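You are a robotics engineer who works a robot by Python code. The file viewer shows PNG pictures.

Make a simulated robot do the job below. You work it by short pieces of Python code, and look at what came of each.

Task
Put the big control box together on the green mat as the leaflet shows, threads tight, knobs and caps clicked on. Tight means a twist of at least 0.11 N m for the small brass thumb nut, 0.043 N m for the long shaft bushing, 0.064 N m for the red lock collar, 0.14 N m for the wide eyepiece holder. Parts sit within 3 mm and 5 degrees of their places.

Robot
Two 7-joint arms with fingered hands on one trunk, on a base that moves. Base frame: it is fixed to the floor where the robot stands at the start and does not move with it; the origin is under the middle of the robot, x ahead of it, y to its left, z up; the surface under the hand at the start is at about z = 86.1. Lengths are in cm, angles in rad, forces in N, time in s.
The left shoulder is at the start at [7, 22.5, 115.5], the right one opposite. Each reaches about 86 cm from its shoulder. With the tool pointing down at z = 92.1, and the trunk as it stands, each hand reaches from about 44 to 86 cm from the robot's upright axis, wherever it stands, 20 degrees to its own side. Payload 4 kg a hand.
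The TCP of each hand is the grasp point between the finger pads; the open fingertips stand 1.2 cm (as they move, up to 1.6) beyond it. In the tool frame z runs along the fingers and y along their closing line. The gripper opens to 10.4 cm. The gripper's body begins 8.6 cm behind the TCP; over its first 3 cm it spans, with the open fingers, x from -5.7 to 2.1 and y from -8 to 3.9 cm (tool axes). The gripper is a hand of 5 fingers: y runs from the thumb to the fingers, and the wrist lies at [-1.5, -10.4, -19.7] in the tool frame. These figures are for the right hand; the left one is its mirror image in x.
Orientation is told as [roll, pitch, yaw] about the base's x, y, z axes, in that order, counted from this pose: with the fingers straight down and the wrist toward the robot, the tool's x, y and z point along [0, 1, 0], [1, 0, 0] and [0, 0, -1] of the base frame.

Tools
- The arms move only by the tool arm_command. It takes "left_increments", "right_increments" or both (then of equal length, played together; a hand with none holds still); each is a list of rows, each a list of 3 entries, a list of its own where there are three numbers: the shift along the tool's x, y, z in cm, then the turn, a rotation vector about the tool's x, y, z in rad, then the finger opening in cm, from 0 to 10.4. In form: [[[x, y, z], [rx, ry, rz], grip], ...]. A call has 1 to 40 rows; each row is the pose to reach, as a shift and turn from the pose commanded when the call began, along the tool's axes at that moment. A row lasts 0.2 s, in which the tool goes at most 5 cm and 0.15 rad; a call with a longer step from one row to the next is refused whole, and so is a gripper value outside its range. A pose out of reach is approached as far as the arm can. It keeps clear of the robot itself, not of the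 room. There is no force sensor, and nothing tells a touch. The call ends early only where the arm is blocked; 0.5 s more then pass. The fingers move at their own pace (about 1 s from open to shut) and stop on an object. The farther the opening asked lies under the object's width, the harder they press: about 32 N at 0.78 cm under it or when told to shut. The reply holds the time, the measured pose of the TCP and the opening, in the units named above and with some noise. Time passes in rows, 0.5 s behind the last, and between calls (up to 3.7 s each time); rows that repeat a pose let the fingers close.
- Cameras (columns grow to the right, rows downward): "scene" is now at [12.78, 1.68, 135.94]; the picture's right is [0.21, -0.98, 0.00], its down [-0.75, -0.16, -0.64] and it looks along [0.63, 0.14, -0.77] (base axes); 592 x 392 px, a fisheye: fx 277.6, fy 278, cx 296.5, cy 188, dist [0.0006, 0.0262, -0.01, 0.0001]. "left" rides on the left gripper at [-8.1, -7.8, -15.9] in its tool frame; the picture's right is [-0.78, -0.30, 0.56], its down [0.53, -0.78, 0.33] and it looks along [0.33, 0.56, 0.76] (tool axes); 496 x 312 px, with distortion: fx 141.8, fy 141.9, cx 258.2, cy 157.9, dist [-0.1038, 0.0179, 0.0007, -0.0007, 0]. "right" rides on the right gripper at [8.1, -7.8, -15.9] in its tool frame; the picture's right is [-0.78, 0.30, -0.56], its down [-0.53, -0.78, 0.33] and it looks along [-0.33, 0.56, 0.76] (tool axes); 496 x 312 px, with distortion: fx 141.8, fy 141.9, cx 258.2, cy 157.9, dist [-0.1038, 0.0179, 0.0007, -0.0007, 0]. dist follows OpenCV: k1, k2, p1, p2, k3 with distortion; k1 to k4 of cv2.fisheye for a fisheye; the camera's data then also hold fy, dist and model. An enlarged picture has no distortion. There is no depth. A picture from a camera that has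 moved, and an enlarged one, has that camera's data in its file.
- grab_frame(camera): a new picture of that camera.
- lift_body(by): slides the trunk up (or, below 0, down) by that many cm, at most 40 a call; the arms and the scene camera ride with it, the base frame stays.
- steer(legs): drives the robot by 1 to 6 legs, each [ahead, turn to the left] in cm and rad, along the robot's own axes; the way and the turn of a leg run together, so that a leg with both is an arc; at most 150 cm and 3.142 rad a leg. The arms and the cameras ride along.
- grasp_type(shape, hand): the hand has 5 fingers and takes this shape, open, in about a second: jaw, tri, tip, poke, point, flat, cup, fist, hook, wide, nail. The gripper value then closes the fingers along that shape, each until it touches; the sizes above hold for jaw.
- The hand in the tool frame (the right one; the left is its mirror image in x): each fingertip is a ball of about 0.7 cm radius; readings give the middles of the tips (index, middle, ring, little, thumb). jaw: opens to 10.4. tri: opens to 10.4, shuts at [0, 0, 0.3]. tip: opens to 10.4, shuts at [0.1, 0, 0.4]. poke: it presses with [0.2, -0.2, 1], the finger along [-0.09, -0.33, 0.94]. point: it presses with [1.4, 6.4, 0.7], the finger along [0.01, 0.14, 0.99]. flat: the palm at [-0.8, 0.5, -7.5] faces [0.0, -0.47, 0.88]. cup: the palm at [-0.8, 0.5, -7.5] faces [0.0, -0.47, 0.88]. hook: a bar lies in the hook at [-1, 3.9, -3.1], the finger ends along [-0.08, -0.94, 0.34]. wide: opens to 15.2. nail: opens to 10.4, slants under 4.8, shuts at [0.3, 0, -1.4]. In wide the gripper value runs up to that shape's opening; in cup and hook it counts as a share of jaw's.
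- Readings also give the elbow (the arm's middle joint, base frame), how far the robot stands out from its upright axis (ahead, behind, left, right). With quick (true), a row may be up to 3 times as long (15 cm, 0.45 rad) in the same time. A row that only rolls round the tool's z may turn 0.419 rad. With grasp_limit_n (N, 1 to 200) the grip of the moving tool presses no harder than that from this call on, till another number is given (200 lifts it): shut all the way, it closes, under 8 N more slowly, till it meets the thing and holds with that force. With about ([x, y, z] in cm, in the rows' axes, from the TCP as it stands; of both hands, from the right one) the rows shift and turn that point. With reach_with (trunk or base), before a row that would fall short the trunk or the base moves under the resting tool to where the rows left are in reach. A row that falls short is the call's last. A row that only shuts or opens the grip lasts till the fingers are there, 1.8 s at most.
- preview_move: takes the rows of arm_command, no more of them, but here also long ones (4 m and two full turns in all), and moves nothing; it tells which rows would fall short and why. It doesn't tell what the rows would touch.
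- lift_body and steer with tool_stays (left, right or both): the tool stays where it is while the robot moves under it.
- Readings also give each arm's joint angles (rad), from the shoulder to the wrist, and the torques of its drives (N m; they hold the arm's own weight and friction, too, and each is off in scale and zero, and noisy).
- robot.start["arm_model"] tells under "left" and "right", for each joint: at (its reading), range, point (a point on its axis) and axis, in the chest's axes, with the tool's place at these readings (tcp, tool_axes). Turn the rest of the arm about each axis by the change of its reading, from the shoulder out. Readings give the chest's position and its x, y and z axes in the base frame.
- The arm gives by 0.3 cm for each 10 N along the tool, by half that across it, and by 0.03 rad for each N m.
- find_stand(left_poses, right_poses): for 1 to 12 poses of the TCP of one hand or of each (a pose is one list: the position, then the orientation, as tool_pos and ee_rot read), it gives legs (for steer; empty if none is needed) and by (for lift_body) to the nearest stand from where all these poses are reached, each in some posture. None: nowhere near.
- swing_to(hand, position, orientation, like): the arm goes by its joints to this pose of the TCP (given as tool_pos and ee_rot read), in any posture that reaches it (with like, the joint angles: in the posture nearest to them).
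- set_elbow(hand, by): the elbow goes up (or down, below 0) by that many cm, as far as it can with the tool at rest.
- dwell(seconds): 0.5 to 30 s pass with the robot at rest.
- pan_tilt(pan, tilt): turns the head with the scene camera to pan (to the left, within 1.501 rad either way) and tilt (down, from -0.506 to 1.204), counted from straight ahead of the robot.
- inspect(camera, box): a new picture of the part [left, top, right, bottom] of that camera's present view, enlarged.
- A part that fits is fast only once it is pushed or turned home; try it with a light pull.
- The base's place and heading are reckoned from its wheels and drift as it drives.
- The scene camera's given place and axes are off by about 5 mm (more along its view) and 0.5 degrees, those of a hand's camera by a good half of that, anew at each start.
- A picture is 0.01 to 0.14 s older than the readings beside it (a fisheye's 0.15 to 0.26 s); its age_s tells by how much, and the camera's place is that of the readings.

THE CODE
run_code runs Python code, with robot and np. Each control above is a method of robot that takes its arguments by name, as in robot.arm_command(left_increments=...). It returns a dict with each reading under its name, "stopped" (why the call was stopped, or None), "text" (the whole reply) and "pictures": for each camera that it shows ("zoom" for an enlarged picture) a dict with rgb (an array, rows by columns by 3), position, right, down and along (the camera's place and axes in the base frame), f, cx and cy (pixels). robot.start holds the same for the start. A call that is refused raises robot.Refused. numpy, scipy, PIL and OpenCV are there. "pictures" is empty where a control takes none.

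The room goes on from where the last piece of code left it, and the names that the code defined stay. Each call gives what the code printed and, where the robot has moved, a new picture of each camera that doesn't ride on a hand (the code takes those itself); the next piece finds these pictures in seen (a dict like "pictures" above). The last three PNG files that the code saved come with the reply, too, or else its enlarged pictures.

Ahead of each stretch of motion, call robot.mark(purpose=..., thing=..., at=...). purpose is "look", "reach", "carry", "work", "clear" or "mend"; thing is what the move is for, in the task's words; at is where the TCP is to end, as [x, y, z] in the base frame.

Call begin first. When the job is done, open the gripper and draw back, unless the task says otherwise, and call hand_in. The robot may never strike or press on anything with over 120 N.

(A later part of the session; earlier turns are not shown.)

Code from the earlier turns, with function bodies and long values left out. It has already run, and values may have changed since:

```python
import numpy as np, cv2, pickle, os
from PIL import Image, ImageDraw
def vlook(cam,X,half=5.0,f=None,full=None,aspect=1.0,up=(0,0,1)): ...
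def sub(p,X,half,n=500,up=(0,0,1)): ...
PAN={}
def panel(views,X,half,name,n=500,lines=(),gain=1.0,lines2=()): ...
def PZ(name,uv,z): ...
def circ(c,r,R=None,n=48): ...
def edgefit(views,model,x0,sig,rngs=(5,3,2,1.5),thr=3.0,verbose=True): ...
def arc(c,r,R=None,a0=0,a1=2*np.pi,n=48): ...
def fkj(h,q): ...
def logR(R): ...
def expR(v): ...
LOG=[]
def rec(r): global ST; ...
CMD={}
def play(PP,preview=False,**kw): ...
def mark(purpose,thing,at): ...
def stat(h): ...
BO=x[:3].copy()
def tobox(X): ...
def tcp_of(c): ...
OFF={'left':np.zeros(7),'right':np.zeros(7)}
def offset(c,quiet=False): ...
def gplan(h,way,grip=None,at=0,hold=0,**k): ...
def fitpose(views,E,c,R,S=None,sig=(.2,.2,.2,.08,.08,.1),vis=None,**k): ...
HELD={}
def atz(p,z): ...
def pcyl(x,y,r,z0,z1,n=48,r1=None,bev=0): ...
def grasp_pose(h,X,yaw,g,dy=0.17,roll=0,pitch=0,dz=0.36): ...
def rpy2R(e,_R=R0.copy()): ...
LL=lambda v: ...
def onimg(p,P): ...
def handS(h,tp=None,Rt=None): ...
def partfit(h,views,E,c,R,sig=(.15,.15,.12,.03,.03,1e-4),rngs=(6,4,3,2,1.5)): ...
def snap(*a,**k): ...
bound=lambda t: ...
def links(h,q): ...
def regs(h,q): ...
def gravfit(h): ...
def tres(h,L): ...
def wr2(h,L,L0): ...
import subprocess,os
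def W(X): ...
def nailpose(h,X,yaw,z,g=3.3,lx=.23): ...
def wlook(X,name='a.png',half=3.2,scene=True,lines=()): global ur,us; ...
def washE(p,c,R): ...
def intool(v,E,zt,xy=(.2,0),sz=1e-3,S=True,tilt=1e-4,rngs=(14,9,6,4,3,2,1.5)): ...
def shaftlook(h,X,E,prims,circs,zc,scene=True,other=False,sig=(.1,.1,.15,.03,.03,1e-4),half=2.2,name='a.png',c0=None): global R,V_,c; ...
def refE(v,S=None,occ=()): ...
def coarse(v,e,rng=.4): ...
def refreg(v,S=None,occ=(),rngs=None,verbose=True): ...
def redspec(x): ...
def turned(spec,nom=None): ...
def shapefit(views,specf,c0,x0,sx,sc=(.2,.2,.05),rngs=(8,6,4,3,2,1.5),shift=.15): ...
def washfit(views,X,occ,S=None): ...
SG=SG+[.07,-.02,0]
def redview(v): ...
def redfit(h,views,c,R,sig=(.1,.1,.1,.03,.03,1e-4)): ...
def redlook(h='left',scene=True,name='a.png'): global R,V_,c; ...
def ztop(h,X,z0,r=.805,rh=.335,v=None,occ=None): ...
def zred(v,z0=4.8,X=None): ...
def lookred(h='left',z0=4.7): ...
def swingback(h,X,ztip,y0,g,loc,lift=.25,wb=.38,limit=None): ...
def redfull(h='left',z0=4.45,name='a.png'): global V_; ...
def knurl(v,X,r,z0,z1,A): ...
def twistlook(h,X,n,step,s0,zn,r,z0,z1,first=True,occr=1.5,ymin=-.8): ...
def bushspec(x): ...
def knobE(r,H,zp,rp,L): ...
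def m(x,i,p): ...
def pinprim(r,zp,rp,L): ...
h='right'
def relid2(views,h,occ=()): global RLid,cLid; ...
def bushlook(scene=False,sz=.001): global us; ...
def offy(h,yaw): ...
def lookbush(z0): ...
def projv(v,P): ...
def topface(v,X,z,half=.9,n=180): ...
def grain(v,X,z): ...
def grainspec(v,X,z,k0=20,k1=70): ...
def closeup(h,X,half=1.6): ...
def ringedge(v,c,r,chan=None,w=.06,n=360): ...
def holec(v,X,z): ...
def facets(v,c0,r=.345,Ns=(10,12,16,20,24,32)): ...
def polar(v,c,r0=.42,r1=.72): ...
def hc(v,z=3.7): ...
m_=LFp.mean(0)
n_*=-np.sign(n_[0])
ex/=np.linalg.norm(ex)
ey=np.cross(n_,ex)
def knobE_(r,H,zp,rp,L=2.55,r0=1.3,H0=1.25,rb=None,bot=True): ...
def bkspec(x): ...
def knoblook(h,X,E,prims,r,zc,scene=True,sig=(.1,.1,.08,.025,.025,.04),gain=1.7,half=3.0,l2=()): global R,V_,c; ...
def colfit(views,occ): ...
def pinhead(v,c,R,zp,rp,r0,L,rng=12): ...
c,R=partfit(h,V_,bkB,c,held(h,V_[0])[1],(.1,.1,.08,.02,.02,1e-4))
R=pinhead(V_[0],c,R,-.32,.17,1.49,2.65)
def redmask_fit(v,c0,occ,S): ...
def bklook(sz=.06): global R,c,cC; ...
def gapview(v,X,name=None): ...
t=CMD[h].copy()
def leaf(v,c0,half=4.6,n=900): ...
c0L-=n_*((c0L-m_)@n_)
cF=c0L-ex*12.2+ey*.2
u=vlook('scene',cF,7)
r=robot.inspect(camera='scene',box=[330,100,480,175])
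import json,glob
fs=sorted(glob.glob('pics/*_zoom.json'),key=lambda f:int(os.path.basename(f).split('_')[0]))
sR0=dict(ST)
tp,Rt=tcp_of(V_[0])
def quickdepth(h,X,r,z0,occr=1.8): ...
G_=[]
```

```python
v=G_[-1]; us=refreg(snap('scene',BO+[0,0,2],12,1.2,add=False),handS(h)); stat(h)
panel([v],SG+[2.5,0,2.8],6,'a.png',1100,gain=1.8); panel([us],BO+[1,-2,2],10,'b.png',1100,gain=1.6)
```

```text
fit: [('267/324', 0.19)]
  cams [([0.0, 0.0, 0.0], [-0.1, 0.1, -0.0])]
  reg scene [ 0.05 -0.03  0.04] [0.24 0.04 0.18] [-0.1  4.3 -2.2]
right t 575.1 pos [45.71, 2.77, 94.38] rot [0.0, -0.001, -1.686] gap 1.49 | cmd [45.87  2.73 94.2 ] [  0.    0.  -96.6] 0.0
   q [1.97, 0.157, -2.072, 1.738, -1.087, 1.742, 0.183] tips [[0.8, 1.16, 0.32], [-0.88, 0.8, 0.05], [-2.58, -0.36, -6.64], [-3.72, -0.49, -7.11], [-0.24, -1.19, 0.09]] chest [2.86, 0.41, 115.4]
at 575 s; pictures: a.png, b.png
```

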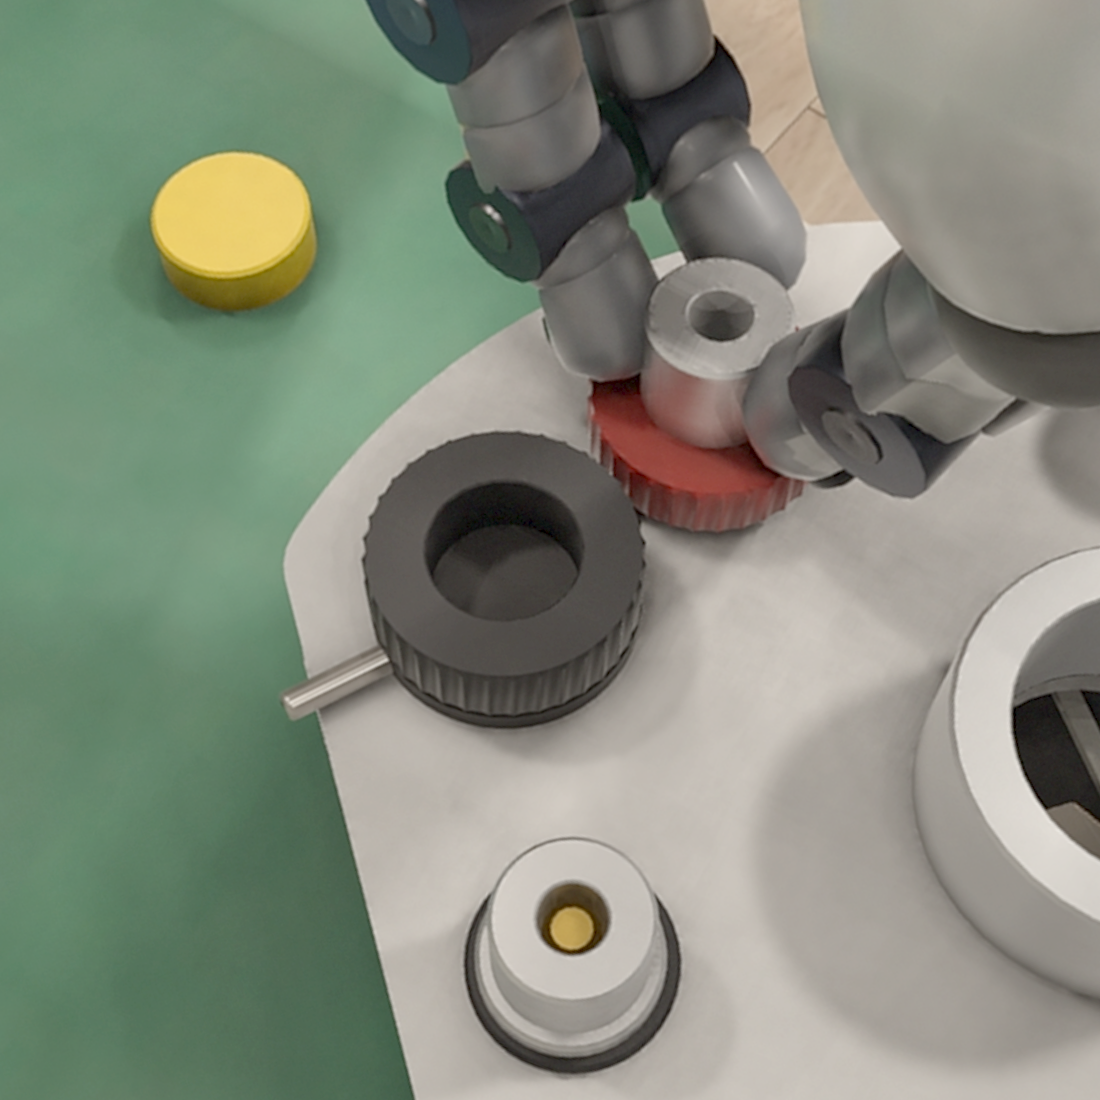

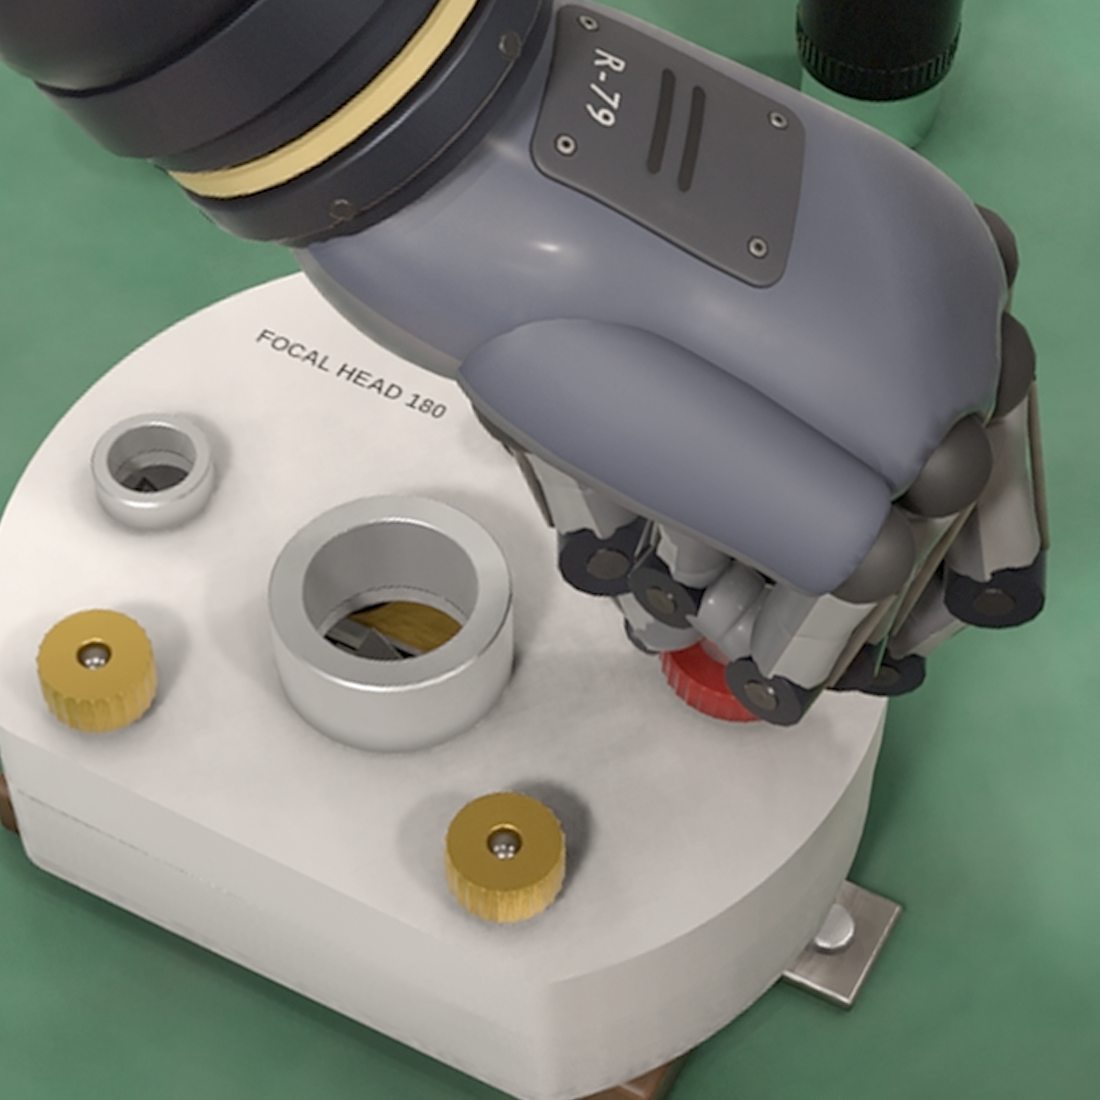

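```python
v=G_[-1]; PAN['q']=([sub(v,SG+[2.5,0,2.8],6,1100)],1100)
X0=PZ('q',(505,550),BO[2]+3.3); print(X0,tobox(X0))
def invspec(x): return ([(0,x[0],0,6.28),(0,x[1],1.7,4.6),(-x[2],1.49,-1.2,1.2),(-x[3],x[1],2.3,4.0)],[])
cI,IX=shapefit([v],invspec,X0,[.83,1.47,1.29,.9][:1]+[1.47,1.29,.9],[.05,.03,.1,1e-3],sc=(.1,.1,.02))
invE=turned(([(0,.83,0,6.28),(0,1.48,1.7,4.6),(-1.29,1.49,-1.2,1.2)],[]))
cI,_=fitpose([v],invE,X0,np.eye(3),None,(.1,.1,.02,1e-4,1e-4,1e-4),lambda p,P:onimg(p,P),rngs=(6,4,3,2,1.5)); print(cI,tobox(cI))
B=PZ('q',(288,706),BO[2]+2.33)-cI; print('pin heading',np.degrees(np.arctan2(B[1],B[0])),'collar heading',np.degrees(np.arctan2(*(SG-cI)[1::-1])),np.linalg.norm((SG-cI)[:2]))
panel([v],cI,2.5,'a.png',800,gain=2,lines=[circ(cI,.83),circ(cI,1.48),circ(cI-[0,0,.9],.83),circ(cI-[0,0,1.29],1.49)])
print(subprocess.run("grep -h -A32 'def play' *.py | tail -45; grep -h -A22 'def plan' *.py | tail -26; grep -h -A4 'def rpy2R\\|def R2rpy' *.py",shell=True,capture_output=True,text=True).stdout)
```

```text
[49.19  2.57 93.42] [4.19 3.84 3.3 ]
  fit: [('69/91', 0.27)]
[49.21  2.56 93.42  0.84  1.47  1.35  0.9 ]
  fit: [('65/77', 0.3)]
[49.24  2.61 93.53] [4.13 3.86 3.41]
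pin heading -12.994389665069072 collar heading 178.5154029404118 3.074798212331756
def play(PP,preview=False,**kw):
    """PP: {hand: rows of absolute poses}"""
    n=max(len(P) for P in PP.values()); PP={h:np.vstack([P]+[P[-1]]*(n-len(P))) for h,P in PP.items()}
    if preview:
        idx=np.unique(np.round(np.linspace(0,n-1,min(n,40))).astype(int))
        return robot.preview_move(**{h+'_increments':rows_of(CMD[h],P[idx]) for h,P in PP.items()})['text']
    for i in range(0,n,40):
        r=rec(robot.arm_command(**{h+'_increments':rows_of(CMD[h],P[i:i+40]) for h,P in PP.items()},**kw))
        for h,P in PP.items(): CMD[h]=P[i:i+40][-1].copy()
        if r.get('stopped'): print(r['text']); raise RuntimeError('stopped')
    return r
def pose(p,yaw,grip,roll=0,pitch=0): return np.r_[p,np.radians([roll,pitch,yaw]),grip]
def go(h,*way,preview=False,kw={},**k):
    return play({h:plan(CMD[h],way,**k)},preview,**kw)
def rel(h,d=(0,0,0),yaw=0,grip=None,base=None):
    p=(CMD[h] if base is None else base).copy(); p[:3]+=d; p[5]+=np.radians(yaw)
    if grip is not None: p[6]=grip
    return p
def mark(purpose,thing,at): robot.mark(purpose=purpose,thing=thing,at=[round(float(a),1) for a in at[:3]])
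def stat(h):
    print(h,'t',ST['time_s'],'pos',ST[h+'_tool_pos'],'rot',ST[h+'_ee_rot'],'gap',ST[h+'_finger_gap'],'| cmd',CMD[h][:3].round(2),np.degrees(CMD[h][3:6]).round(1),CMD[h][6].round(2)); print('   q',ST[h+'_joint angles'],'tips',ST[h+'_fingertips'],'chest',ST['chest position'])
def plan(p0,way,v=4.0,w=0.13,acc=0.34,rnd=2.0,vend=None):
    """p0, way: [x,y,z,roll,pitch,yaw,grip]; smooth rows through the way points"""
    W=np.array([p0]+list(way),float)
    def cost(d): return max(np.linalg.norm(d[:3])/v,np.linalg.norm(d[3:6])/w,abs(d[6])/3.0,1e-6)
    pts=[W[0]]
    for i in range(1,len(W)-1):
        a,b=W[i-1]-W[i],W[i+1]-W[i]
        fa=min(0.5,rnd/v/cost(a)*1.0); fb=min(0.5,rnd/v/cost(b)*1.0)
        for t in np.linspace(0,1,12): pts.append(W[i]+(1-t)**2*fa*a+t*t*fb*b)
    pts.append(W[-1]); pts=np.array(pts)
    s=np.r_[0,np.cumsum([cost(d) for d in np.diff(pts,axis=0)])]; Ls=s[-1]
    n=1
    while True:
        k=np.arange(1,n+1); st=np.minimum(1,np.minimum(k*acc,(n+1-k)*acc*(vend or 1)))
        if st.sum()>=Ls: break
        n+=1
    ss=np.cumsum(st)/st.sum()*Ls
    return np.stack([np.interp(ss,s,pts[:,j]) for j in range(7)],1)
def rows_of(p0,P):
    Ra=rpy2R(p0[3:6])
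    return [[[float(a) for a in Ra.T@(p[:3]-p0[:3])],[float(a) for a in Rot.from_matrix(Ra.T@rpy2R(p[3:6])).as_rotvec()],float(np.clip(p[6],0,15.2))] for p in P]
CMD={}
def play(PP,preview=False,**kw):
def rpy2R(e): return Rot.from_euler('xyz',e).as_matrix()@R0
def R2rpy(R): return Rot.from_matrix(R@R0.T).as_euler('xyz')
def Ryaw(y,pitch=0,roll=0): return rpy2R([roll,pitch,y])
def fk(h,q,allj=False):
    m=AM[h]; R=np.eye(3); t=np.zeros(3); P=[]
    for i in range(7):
at 575 s; pictures: a.png
```

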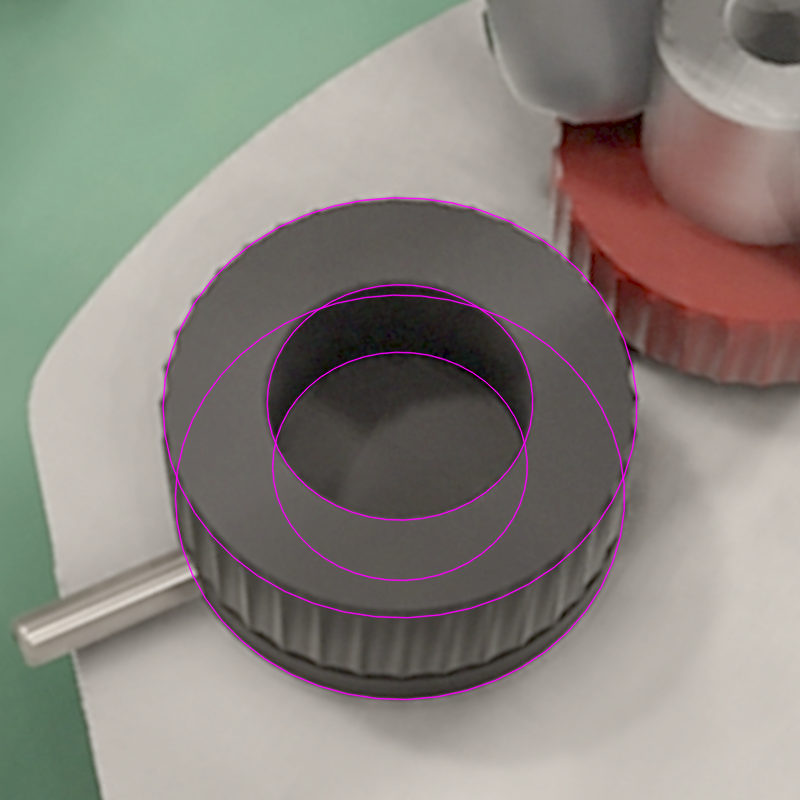

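```python
import warnings; warnings.filterwarnings('ignore')
LIM={k:np.array(robot.start['arm_model'][k]['range']) for k in ('left','right')}
def ik(h,p,Rt,q0,it=40):
    q=np.array(q0,float); mid=LIM[h].mean(1); rg=(LIM[h][:,1]-LIM[h][:,0])/2
    for i in range(it):
        p_,R_,J,_=fkj(h,q); J=J.copy(); J[:3]/=30; e=np.r_[(p-p_)/30,logR(Rt@R_.T)]; Ji=J.T@np.linalg.inv(J@J.T+1e-4*np.eye(6))
        x=(q-mid)/rg; dq=Ji@e+(np.eye(7)-Ji@J)@(-.25*x**5*rg)*(i<it-6); q=np.clip(q+dq*min(1,.4/max(1e-9,abs(dq).max())),LIM[h][:,0],LIM[h][:,1])
    p_,R_,J,P=fkj(h,q); return q,np.linalg.norm(p-p_)+30*np.linalg.norm(logR(Rt@R_.T)),np.minimum(q-LIM[h][:,0],LIM[h][:,1]-q).min(),P
def frames(hd,el,phi,rel=105):
    a=np.array([np.cos(np.radians(hd))*np.cos(np.radians(el)),np.sin(np.radians(hd))*np.cos(np.radians(el)),np.sin(np.radians(el))]); f=np.cross(a,[0,0,1]); f/=np.linalg.norm(f)
    yg=expR(a*np.radians(phi))@f; yr=expR(a*np.radians(phi+rel))@f
    return np.c_[np.cross(yg,a),yg,a],np.c_[np.cross(yr,-a),yr,-a]
qR=np.array(ST['right_joint angles']); qL=np.array(ST['left_joint angles']); print(fkj('right',qR)[0],ST['right_tool_pos'],LIM['right'].tolist())
res=[]
for X_ in ((52,18,104),(58,18,102),(47,22,104)):
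  for hd in (85,105,125):
    for el in (-20,0,20):
      for phi in (-90,-60,-30,0,30):
        Rg,Rr=frames(hd,el,phi); a1=ik('right',np.array(X_,float),Rg,qR,25); 
        if a1[1]>.2: continue
        a2=ik('left',np.array(X_,float),Rr,qL,25)
        if a2[1]<.2: res.append((min(a1[2],a2[2]),X_,hd,el,phi,a1[0].round(1),a2[0].round(1),a1[3][[3,5],2].round(),a2[3][[3,5],2].round()))
res.sort(key=lambda r:-r[0]); print(len(res))
for r in res[:14]: print(round(r[0],2),*r[1:])
```

```text
[ 41.89  -8.94 -21.06] [45.71, 2.77, 94.38] [[-1.15192, 2.96706], [-0.40143, 2.56563], [-2.56563, 2.56563], [0.03491, 2.51327], [-2.86234, 2.86234], [-2.00713, 2.00713], [-3.00197, 3.00197]]
0
at 575 s; pictures: none, as the robot has not moved
```

```python
CP=np.array(ST['chest position']); CA=np.array(ST['chest axes']).T
print(CA@fkj('right',qR)[0]+CP)
def ikb(h,p,Rt,q0,it=25):
    q,e,m,P=ik(h,CA.T@(p-CP),CA.T@Rt,q0,it); return q,e,m,P@CA.T+CP
res=[]
for X_ in ((52,18,104),(58,18,102),(46,22,104)):
  for hd in (85,105,125):
    for el in (-20,0,20):
      for phi in (-90,-60,-30,0,30):
        Rg,Rr=frames(hd,el,phi); a1=ikb('right',np.array(X_,float),Rg,qR)
        if a1[1]>.2: continue
        a2=ikb('left',np.array(X_,float),Rr,qL)
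        if a2[1]<.2: res.append((min(a1[2],a2[2]),X_,hd,el,phi,a1[0].round(1),a2[0].round(1),a1[3][[3,5],2].round(),a2[3][[3,5],2].round()))
res.sort(key=lambda r:-r[0]); print(len(res))
for r in res[:16]: print(round(r[0],2),*r[1:])
```

```text
[45.64  2.74 94.36]
72
0.85 (58, 18, 102) 85 0 -90 [ 0.9  0.5 -1.3  1.4  0.6  0.9  0.5] [ 0.7  0.4 -0.5  1.5  1.8 -1.   0.8] [97. 92.] [ 93. 103.]
0.78 (58, 18, 102) 105 -20 -30 [ 1.2  0.7 -1.5  1.7 -2.  -0.1 -2. ] [ 0.8  0.6 -0.7  1.6  1.9 -1.   1.9] [106. 103.] [ 96. 104.]
0.74 (58, 18, 102) 105 -20 -90 [ 1.2  0.5 -1.4  1.2  0.2  1.   1.2] [ 0.4  0.3 -0.4  1.7  1.7 -0.6  0.9] [104.  99.] [87. 96.]
0.73 (52, 18, 104) 85 0 -90 [ 0.9  0.6 -1.3  1.7  0.7  0.8  0.3] [ 0.6  0.6 -0.5  1.8  1.8 -0.9  0.9] [97. 94.] [ 94. 105.]
0.67 (52, 18, 104) 85 -20 -90 [ 1.   0.7 -1.3  1.8  0.7  0.4  0.5] [ 0.4  0.3 -0.2  1.7  1.9 -1.   0.9] [102. 101.] [87. 98.]
0.66 (52, 18, 104) 85 20 -90 [ 0.7  0.4 -1.2  1.4  0.6  1.2  0.3] [ 1.   0.8 -1.   1.9  1.8 -0.8  1. ] [93. 87.] [104. 112.]
0.65 (58, 18, 102) 105 0 0 [ 0.7  0.6 -0.9  1.8 -2.   0.2 -1.7] [ 1.2  0.6 -1.1  1.4  2.1 -1.3  2.4] [ 95. 101.] [106. 112.]
0.62 (58, 18, 102) 105 -20 0 [ 1.   0.7 -1.   1.9 -2.2  0.5 -1.5] [ 0.9  0.5 -0.7  1.3  2.  -1.4  2.2] [101. 107.] [ 98. 105.]
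0.59 (58, 18, 102) 85 -20 -90 [ 1.1  0.7 -1.4  1.6  0.5  0.5  0.7] [ 0.5  0.2 -0.2  1.4  1.8 -1.1  0.7] [103.  99.] [88. 96.]
0.58 (46, 22, 104) 85 0 -90 [ 0.8  0.5 -1.3  1.8  0.8  0.6  0.1] [ 0.4  0.8 -0.3  1.9  1.9 -0.9  0.9] [95. 94.] [ 94. 105.]
0.54 (52, 18, 104) 105 -20 -30 [ 0.8  0.7 -1.   2.  -2.2  0.2 -2.1] [ 0.7  0.8 -0.7  1.8  2.  -0.9  2. ] [ 98. 105.] [ 99. 106.]
0.54 (46, 22, 104) 85 -20 -90 [ 0.8  0.6 -1.2  2.   0.8  0.1  0.2] [ 0.2  0.4 -0.1  1.9  1.9 -1.1  0.9] [ 97. 101.] [86. 98.]
0.54 (52, 18, 104) 105 -20 -90 [ 1.2  0.6 -1.4  1.5  0.3  0.8  1.1] [ 0.3  0.6 -0.4  2.   1.6 -0.4  1.1] [105. 101.] [89. 98.]
0.5 (46, 22, 104) 85 20 -90 [ 0.7  0.3 -1.2  1.5  0.7  1.1  0.2] [ 0.9  1.1 -0.9  2.   1.9 -0.8  0.9] [91. 87.] [106. 112.]
0.5 (52, 18, 104) 105 0 0 [ 0.5  0.4 -0.6  2.  -2.3  0.5 -1.7] [ 1.3  0.8 -1.2  1.7  2.2 -1.2  2.4] [ 89. 103.] [109. 114.]
0.49 (58, 18, 102) 125 20 -60 [ 1.   0.2 -1.4  0.8  0.6  1.4  1.6] [ 0.8  0.4 -0.6  2.   0.7 -1.5  2.3] [98. 86.] [ 95. 115.]
at 575 s; pictures: none, as the robot has not moved
```

```python
cI=np.array([49.22,2.58,93.48]); mark('mend','black knob',cI+[0,0,2])
a=CMD[h].copy(); a[6]=2.6; a[2]+=.15; play({h:np.array([a])},grasp_limit_n=7); print(ST['right_fingertips'])
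OFF[h]=np.r_[.08,-.1,0,0,0,0,0]; t=grasp_pose(h,cI-[0,0,.52],-128,4.0); print(t)
play({h:gplan(h,[atz(CMD[h],97),atz(t,98)],2.6,v=2.5)})
r=robot.grasp_type(shape='tip',hand='right'); rec(r); CMD[h][6]=10.4
a=CMD[h].copy(); a[6]=4.0; play({h:np.vstack([[a],gplan(h,[atz(t,95.3)],4.0,v=1.2)])}); stat(h)
def invlook(sz=.03,tilt=1e-4,c0=None):
    global V_,c,R
    v=snap(h,BO+[1.5,-1.5,2],11,1.2,add=False); S=handS(h,*tcp_of(v)); occ=[pcyl(cI[0],cI[1],2.0,92,93.6)]; v=refreg(v,S,occ,verbose=False); V_=[v]; offset(v)
    c,R=partfit(h,V_,invE,cI if c0 is None else c0,np.eye(3),(.1,.1,sz,tilt,tilt,1e-4)); tp,Rt=tcp_of(v); print(c.round(2),'in tool',(Rt.T@(c-tp)).round(2),np.degrees(R[:2,2]).round(1))
    panel([v],c,4.2,'a.png',1000,gain=1.8,lines=[circ(c,.835,R),circ(c,1.48,R)],lines2=[circ(SG+[0,0,4.41],.81)])
invE=turned(([(0,.835,0,6.28),(0,1.48,1.7,4.6),(-1.33,1.49,-1.2,1.2)],[])); invlook()
```

```text
[[0.89, 1.39, 0.36], [-0.83, 1.16, 0.07], [-2.58, -0.36, -6.64], [-3.72, -0.49, -7.11], [-0.14, -1.5, 0.22]]
[49.    2.58 93.32  0.    0.   -2.23  4.  ]
right t 581.2 pos [48.99, 2.63, 95.24] rot [0.001, -0.004, -2.237] gap 4.12 | cmd [49.    2.58 95.3 ] [   0.    0. -128.] 4.0
   q [1.939, 0.201, -2.11, 1.491, -0.862, 1.761, 0.431] tips [[0.05, 2.7, 0.38], [-0.99, -0.46, -4.76], [-2.46, -0.76, -5.48], [-3.61, -0.74, -6.27], [0.01, -2.84, 0.23]] chest [2.95, 0.44, 115.41]
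right seen-cmd [ 0.15 -0.04 -0.13] [ 0.1  -0.12 -0.37]  raw-cmd [ 0.34 -0.09 -0.1 ] [-0.05 -0.25 -0.21]
  fit: [('63/73', 0.27)]
[49.25  2.6  93.5 ] in tool [ 0.04 -0.12  1.67] [-0. -0.]
at 581 s; pictures: scene, a.png
```

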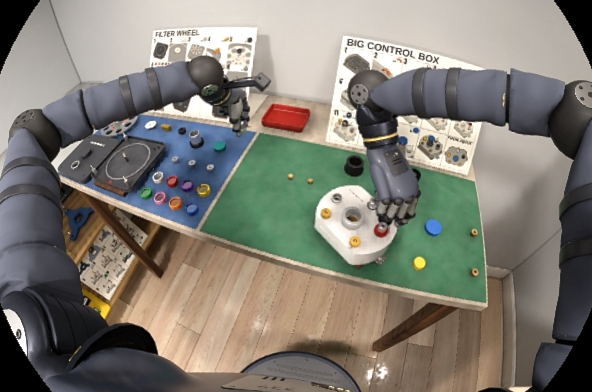

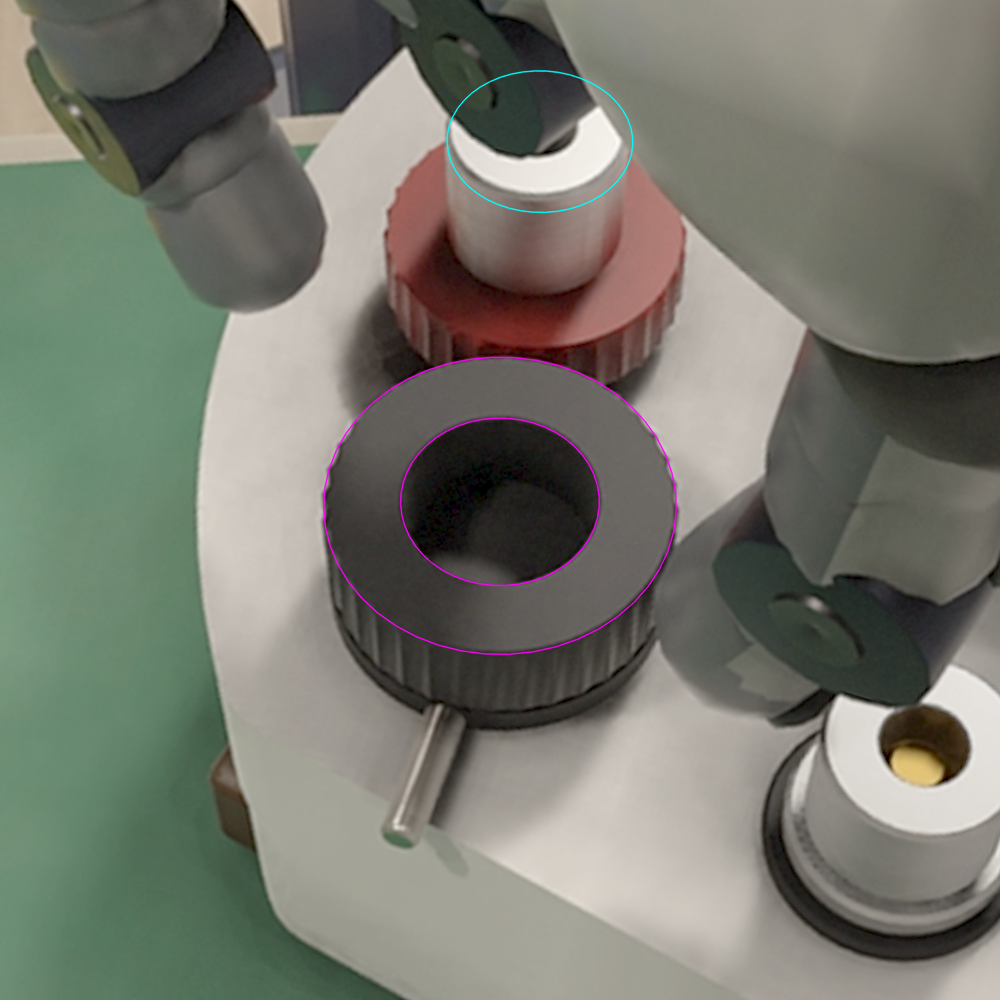

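```python
cI=c.copy(); res=[]
for X_ in ((58,20,103),(55,16,104)):
  for hd in (95,105,115):
    for el in (0,10,20):
      for phi in (70,90,105,120,135):
        Rg,Rr=frames(hd,el,phi,-106); a1=ikb('right',np.array(X_,float),Rg,qR)
        if a1[1]>.2: continue
        a2=ikb('left',np.array(X_,float),Rr,qL)
        if a2[1]<.2: res.append((min(a1[2],a2[2]),X_,hd,el,phi,a1[0].round(1),a2[0].round(1),a1[3][[3,5],2].round(),a2[3][[3,5],2].round()))
res.sort(key=lambda r:-r[0]); print(len(res))
for r in res[:12]: print(round(r[0],2),*r[1:])
if len(res)>5:
    OFF[h]=np.r_[.14,-.1,-.08,0,0,0,0]; t=grasp_pose(h,cI-[0,0,.52],-58,4.0)
    m=(CMD[h]+t)/2; m[2]=96.1; play({h:gplan(h,[m,atz(t,95.2)],4.0,w=.2)},quick=True); stat(h); invlook()
```

```text
90
0.89 (58, 20, 103) 105 0 70 [ 1.4  0.6 -1.4  1.6 -1.3  0.8 -0.9] [ 1.1  0.8 -1.4  1.6  0.9  0.6  1.4] [110. 112.] [104.  96.]
0.88 (58, 20, 103) 105 10 70 [ 1.3  0.6 -1.3  1.6 -1.2  0.6 -1.1] [ 1.2  0.8 -1.5  1.6  0.8  0.5  1.5] [107. 109.] [106.  99.]
0.87 (58, 20, 103) 95 20 90 [ 1.1  0.6 -1.2  1.6 -1.   0.6 -1. ] [ 0.7  0.6 -0.5  1.6  1.7 -0.8  0.3] [104. 106.] [ 95. 106.]
0.85 (58, 20, 103) 95 0 120 [ 1.4  0.5 -1.3  1.4 -0.9  1.1 -0.5] [ 0.7  0.6 -0.6  1.7  1.7 -0.7  0.9] [110. 113.] [ 95. 104.]
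0.84 (58, 20, 103) 95 10 105 [ 1.3  0.6 -1.3  1.5 -1.   0.9 -0.7] [ 0.7  0.6 -0.6  1.7  1.7 -0.7  0.6] [108. 110.] [ 95. 105.]
0.83 (58, 20, 103) 105 20 70 [ 1.1  0.6 -1.2  1.6 -1.   0.6 -1.3] [ 1.3  0.9 -1.6  1.7  0.7  0.4  1.6] [103. 105.] [110. 103.]
0.83 (58, 20, 103) 95 0 105 [ 1.4  0.6 -1.3  1.5 -1.1  1.  -0.5] [ 0.5  0.4 -0.4  1.6  1.7 -0.8  0.6] [110. 113.] [ 90. 101.]
0.82 (58, 20, 103) 95 10 135 [ 1.3  0.5 -1.3  1.2 -0.6  1.2 -0.6] [ 1.   0.8 -1.   1.7  1.7 -0.8  1.4] [107. 108.] [104. 110.]
0.81 (58, 20, 103) 95 10 120 [ 1.3  0.5 -1.3  1.4 -0.8  1.  -0.7] [ 0.9  0.7 -0.8  1.7  1.7 -0.7  1. ] [107. 109.] [100. 107.]
0.81 (58, 20, 103) 95 20 105 [ 1.2  0.6 -1.2  1.5 -0.8  0.8 -0.9] [ 0.9  0.7 -0.8  1.7  1.7 -0.6  0.8] [104. 106.] [101. 108.]
0.81 (58, 20, 103) 115 0 70 [ 1.3  0.6 -1.3  1.5 -1.1  0.9 -1.2] [ 0.6  0.7 -0.8  1.7  0.5  0.3  1.5] [109. 112.] [94. 96.]
0.8 (58, 20, 103) 105 0 90 [ 1.4  0.5 -1.3  1.5 -1.1  1.  -0.8] [ 1.1  0.9 -1.4  1.7  1.   0.4  1.6] [110. 113.] [105.  99.]
right t 583.5 pos [49.19, 2.47, 95.1] rot [-0.001, 0.001, -1.015] gap 4.12 | cmd [49.16  2.53 95.2 ] [  0.   0. -58.] 4.0
   q [2.028, 0.215, -2.075, 1.909, -1.454, 1.686, -0.326] tips [[0.05, 2.7, 0.38], [-0.99, -0.46, -4.76], [-2.46, -0.76, -5.48], [-3.61, -0.74, -6.27], [0.01, -2.84, 0.23]] chest [3.11, 0.39, 115.54]
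right seen-cmd [ 0.07 -0.14 -0.07] [ 0.07  0.25 -0.33]  raw-cmd [ 0.26  0.01 -0.18] [-0.06  0.   -0.11]
  fit: [('64/73', 0.23)]
[49.23  2.5  93.34] in tool [ 0.06 -0.08  1.79] [-0. -0.]
at 583 s; pictures: scene, a.png
```

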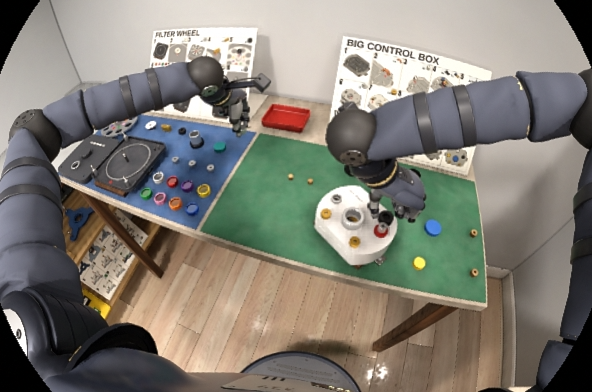

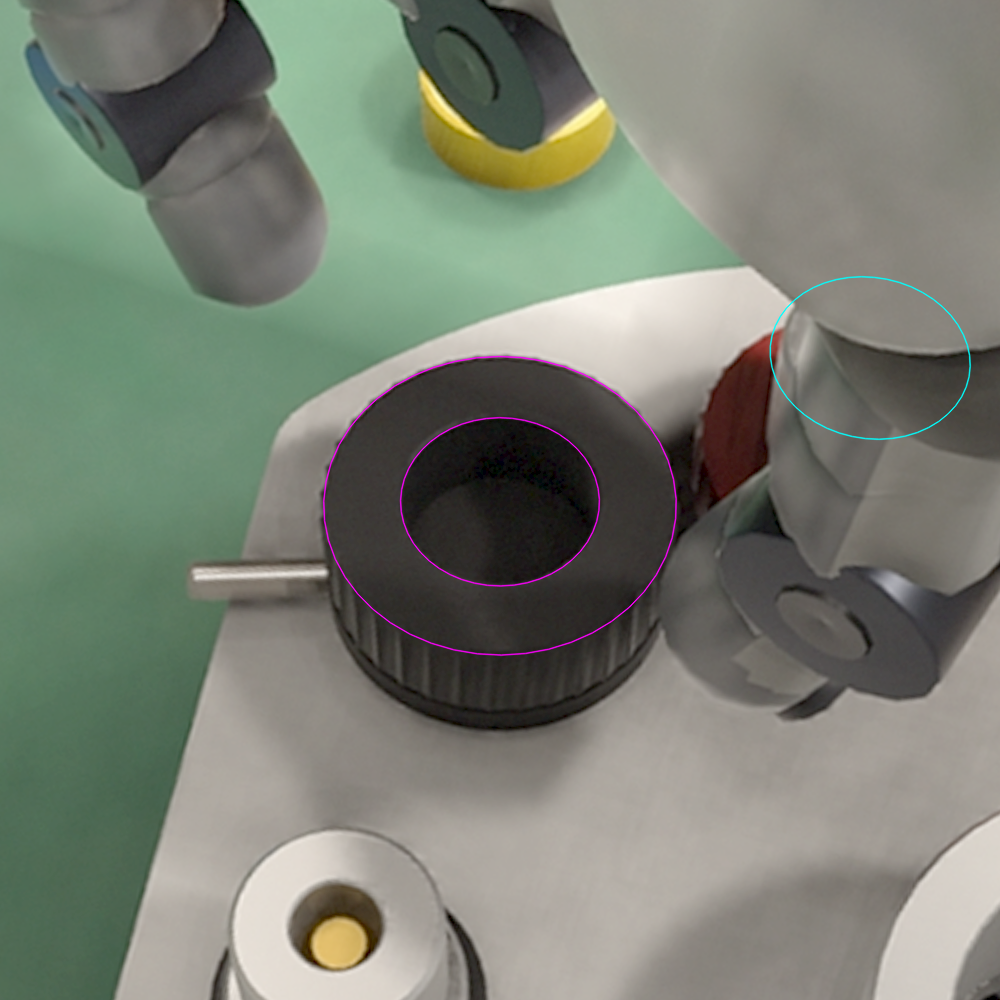

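```python
s0r=dict(ST); t=CMD[h].copy(); t[:3]+=rpy2R(t[3:6])@[.03,.04,1.84]; mark('mend','black knob',t[:3])
play({h:gplan(h,[t],4.0,v=.8)}); wr2(h,ST,s0r); invlook(c0=(cI+c)/2)
tp,Rt=tcp_of(V_[0]); e_=Rt.T@(c-tp)
if abs(e_[0]-.06)<.13 and abs(e_[1]+.13)<.25:
    a=CMD[h].copy(); a[6]=0; play({h:np.array([a])},grasp_limit_n=8); stat(h); invlook(sz=.05,tilt=.03,c0=c)
```

```text
F tool [-0.3  0.3  1.2] Mz 0.066 +- 0.062 res [-0.5  0.5  0.3  0.7 -0.3  0.   0.2]
right seen-cmd [ 0.05 -0.15  0.01] [ 0.18  0.29 -0.33]  raw-cmd [0.13 0.03 0.04] [ 0.    0.09 -0.13]
  fit: [('65/72', 0.27)]
[49.23  2.49 93.34] in tool [ 0.05 -0.12  0.03] [-0. -0.]
right t 586.5 pos [49.21, 2.54, 93.47] rot [-0.001, 0.004, -1.015] gap 2.75 | cmd [49.21  2.51 93.36] [  0.   0. -58.] 0.0
   q [2.011, 0.201, -2.107, 1.909, -1.473, 1.651, -0.309] tips [[0.14, 2.35, 0.36], [-0.99, -0.46, -4.76], [-2.46, -0.76, -5.48], [-3.61, -0.74, -6.27], [0.0, -1.87, 0.38]] chest [2.93, 0.45, 115.29]
right seen-cmd [ 0.03 -0.19  0.04] [ 0.15  0.36 -0.36]  raw-cmd [0.11 0.01 0.09] [-0.01  0.09 -0.17]
  fit: [('10/71', 0.17)]
[49.21  2.56 93.33] in tool [ 0.1  -0.22  0.07] [2.5 0.8]
at 586 s; pictures: scene, a.png
```

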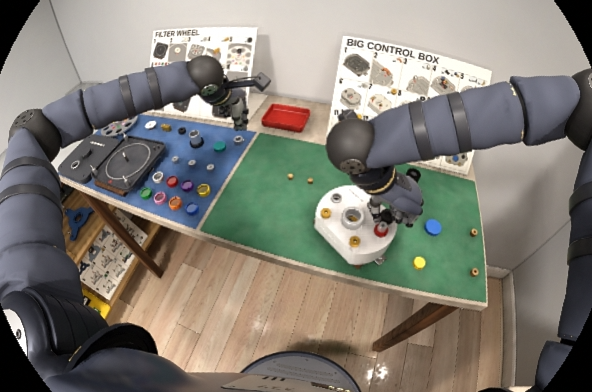

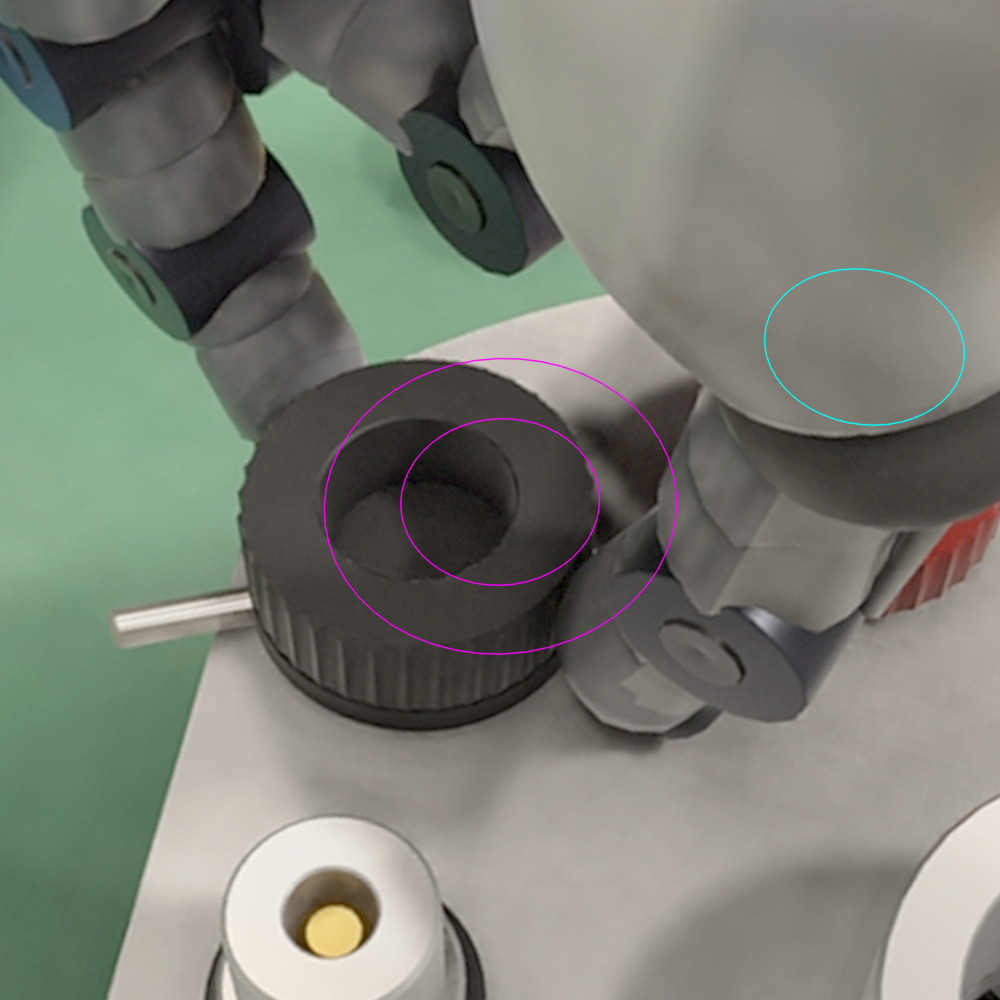

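```python
import inspect as _insp
print(type(LOG),len(LOG))
try:
    last=None
    for r in LOG[-60:]:
        if isinstance(r,dict):
            print(r.get('time_s'), r.get('left_finger_gap'), r.get('left_tool_pos'), r.get('left_fingertips')[0],r.get('left_fingertips')[4], r.get('right_finger_gap'))
        else: print(r)
except Exception as e: print(e)
from PIL import Image
ims=[]
for cam in ['scene','left','right']:
    p=robot.grab_frame(camera=cam)['pictures'][cam]
    Image.fromarray(p['rgb']).resize((p['rgb'].shape[1]*2,p['rgb'].shape[0]*2),Image.LANCZOS).save(cam+'_now.png')
```

```text
<class 'list'> 280
474.2 0.88 [45.84, 2.78, 94.45] [-0.88, 1.19, 0.55] [-0.13, -1.19, 0.26] 3.46
474.9 0.92 [45.82, 2.81, 94.44] [-0.85, 1.22, 0.42] [-0.13, -1.19, 0.26] 3.46
475.9 0.98 [45.85, 2.76, 94.46] [-0.85, 1.22, 0.42] [0.0, -1.16, 0.25] 3.46
476.4 0.97 [45.85, 2.76, 94.49] [-0.85, 1.22, 0.42] [0.0, -1.16, 0.25] 3.46
477.0 0.97 [45.83, 2.79, 94.49] [-0.85, 1.22, 0.42] [-0.14, -1.2, 0.28] 3.46
477.6 0.95 [45.81, 2.8, 94.49] [-0.85, 1.22, 0.42] [-0.14, -1.2, 0.28] 3.46
478.2 0.96 [45.8, 2.83, 94.48] [-0.85, 1.22, 0.42] [-0.14, -1.2, 0.28] 3.46
478.8 0.91 [45.8, 2.95, 94.26] [-0.91, 1.35, 0.35] [0.17, -1.12, 0.25] 3.46
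479.5 0.8 [45.76, 2.89, 94.51] [-0.94, 1.13, 0.38] [0.4, -1.08, 0.15] 3.46
481.2 2.44 [45.93, 2.86, 94.45] [-0.93, 1.99, 0.4] [0.07, -2.05, 0.29] 3.46
482.1 2.44 [45.92, 2.86, 94.45] [-0.93, 1.99, 0.4] [0.07, -2.05, 0.29] 9.64
485.0 3.92 [65.24, 27.48, 89.9] [-0.88, 2.86, 0.39] [0.02, -2.89, 0.33] 2.93
486.2 3.92 [65.22, 27.49, 89.92] [-0.88, 2.86, 0.39] [0.02, -2.89, 0.33] 2.93
487.5 3.92 [65.22, 27.47, 89.91] [-0.88, 2.86, 0.39] [0.02, -2.89, 0.33] 1.01
488.9 3.95 [65.07, 27.84, 87.41] [-0.88, 2.86, 0.39] [0.02, -2.89, 0.33] 0.88
489.6 2.62 [65.07, 27.81, 87.38] [-0.92, 1.92, 0.38] [-0.03, -2.04, 0.29] 0.88
493.3 1.78 [56.93, 37.02, 96.2] [-0.84, 1.5, 0.39] [-0.13, -1.92, 0.27] 0.88
494.0 1.78 [56.94, 37.0, 96.2] [-0.84, 1.5, 0.39] [-0.13, -1.92, 0.27] 0.86
494.6 1.7 [56.94, 37.02, 96.19] [-0.84, 1.5, 0.39] [0.0, -1.93, 0.31] 0.86
495.7 1.7 [56.92, 37.0, 96.22] [-0.84, 1.5, 0.39] [0.0, -1.93, 0.31] 0.81
500.5 1.81 [56.94, 41.89, 96.01] [-0.9, 1.61, 0.53] [0.0, -1.75, 0.36] 0.92
507.1 1.78 [57.0, 41.89, 95.92] [-1.01, 1.44, 0.4] [-0.01, -1.84, 0.27] 1.0
514.0 1.78 [57.0, 41.87, 95.91] [-1.01, 1.44, 0.4] [-0.01, -1.84, 0.27] 0.93
520.9 1.78 [56.99, 41.99, 95.88] [-1.01, 1.44, 0.4] [-0.01, -1.84, 0.27] 1.02
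527.7 1.78 [57.02, 41.94, 95.9] [-1.01, 1.44, 0.4] [-0.01, -1.84, 0.27] 1.11
534.6 1.78 [56.98, 41.96, 95.91] [-1.01, 1.44, 0.4] [-0.01, -1.84, 0.27] 1.02
540.3 1.78 [57.01, 41.85, 95.97] [-1.01, 1.44, 0.4] [-0.01, -1.84, 0.27] 0.76
541.0 1.78 [57.0, 41.86, 95.97] [-1.01, 1.44, 0.4] [-0.01, -1.84, 0.27] 0.81
541.8 1.78 [56.97, 41.83, 96.01] [-1.01, 1.44, 0.4] [-0.01, -1.84, 0.27] 0.86
542.5 1.78 [56.98, 41.85, 95.99] [-1.01, 1.44, 0.4] [-0.01, -1.84, 0.27] 0.93
543.8 1.78 [57.08, 41.85, 95.98] [-1.01, 1.44, 0.4] [-0.01, -1.84, 0.27] 0.73
545.3 1.78 [57.06, 41.84, 95.99] [-1.01, 1.44, 0.4] [-0.01, -1.84, 0.27] 0.83
546.8 1.78 [57.01, 42.01, 95.99] [-1.01, 1.44, 0.4] [-0.01, -1.84, 0.27] 2.56
551.8 1.78 [57.13, 42.04, 95.85] [-1.01, 1.44, 0.4] [-0.06, -1.93, 0.28] 1.0
553.8 1.78 [57.09, 41.84, 95.9] [-1.01, 1.44, 0.4] [-0.06, -1.93, 0.28] 1.0
555.3 1.78 [57.08, 41.93, 95.99] [-1.01, 1.44, 0.4] [-0.06, -1.93, 0.28] 2.66
558.6 1.78 [57.05, 41.91, 95.99] [-1.01, 1.44, 0.4] [-0.06, -1.93, 0.28] 4.61
559.9 1.78 [57.07, 41.92, 95.97] [-1.01, 1.44, 0.4] [-0.06, -1.93, 0.28] 4.61
561.4 1.78 [57.09, 41.91, 95.98] [-1.01, 1.44, 0.4] [-0.06, -1.93, 0.28] 2.2
564.3 1.78 [57.1, 41.89, 95.99] [-1.01, 1.44, 0.4] [-0.06, -1.93, 0.28] 1.99
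565.0 1.78 [57.07, 41.92, 95.99] [-1.01, 1.44, 0.4] [-0.06, -1.93, 0.28] 2.0
566.0 1.78 [57.08, 41.93, 95.98] [-1.01, 1.44, 0.4] [-0.06, -1.93, 0.28] 2.0
566.7 1.78 [57.06, 41.93, 95.99] [-1.01, 1.44, 0.4] [-0.06, -1.93, 0.28] 2.0
567.4 1.78 [57.03, 41.92, 96.02] [-1.01, 1.44, 0.4] [-0.06, -1.93, 0.28] 2.03
568.4 1.78 [56.96, 41.95, 95.95] [-1.01, 1.44, 0.4] [-0.06, -1.93, 0.28] 1.91
569.2 1.78 [56.94, 41.95, 95.98] [-1.01, 1.44, 0.4] [-0.06, -1.93, 0.28] 1.89
569.9 1.78 [56.91, 42.02, 95.98] [-1.01, 1.44, 0.4] [-0.06, -1.93, 0.28] 1.83
571.0 1.78 [56.93, 42.01, 96.0] [-1.01, 1.44, 0.4] [-0.06, -1.93, 0.28] 1.92
571.8 1.78 [56.92, 42.01, 95.99] [-1.01, 1.44, 0.4] [-0.06, -1.93, 0.28] 2.04
572.4 1.78 [56.93, 42.01, 95.98] [-1.01, 1.44, 0.4] [-0.06, -1.93, 0.28] 2.01
573.5 1.78 [56.95, 42.0, 95.94] [-1.01, 1.44, 0.4] [-0.06, -1.93, 0.28] 2.01
574.0 1.78 [56.94, 42.0, 95.96] [-1.01, 1.44, 0.4] [-0.06, -1.93, 0.28] 2.02
575.1 1.78 [56.97, 42.01, 95.97] [-1.01, 1.44, 0.4] [-0.06, -1.93, 0.28] 1.49
575.8 1.78 [57.02, 41.91, 95.92] [-1.01, 1.44, 0.4] [-0.06, -1.93, 0.28] 2.0
577.5 1.78 [57.02, 41.9, 95.93] [-1.01, 1.44, 0.4] [-0.06, -1.93, 0.28] 2.64
578.4 1.78 [57.02, 41.91, 95.92] [-1.01, 1.44, 0.4] [-0.06, -1.93, 0.28] 9.62
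581.2 1.78 [57.02, 41.91, 95.91] [-1.01, 1.44, 0.4] [-0.06, -1.93, 0.28] 4.12
583.5 1.78 [57.02, 41.9, 95.92] [-1.01, 1.44, 0.4] [-0.06, -1.93, 0.28] 4.12
585.0 1.63 [57.0, 41.9, 95.95] [-0.8, 0.81, 0.16] [-0.28, -0.95, 0.03] 4.15
586.5 0.02 [56.99, 41.9, 95.94] [-0.97, -0.01, 0.35] [-0.12, 0.44, -0.06] 2.75
at 586 s; pictures: scene_now.png, left_now.png, right_now.png
```

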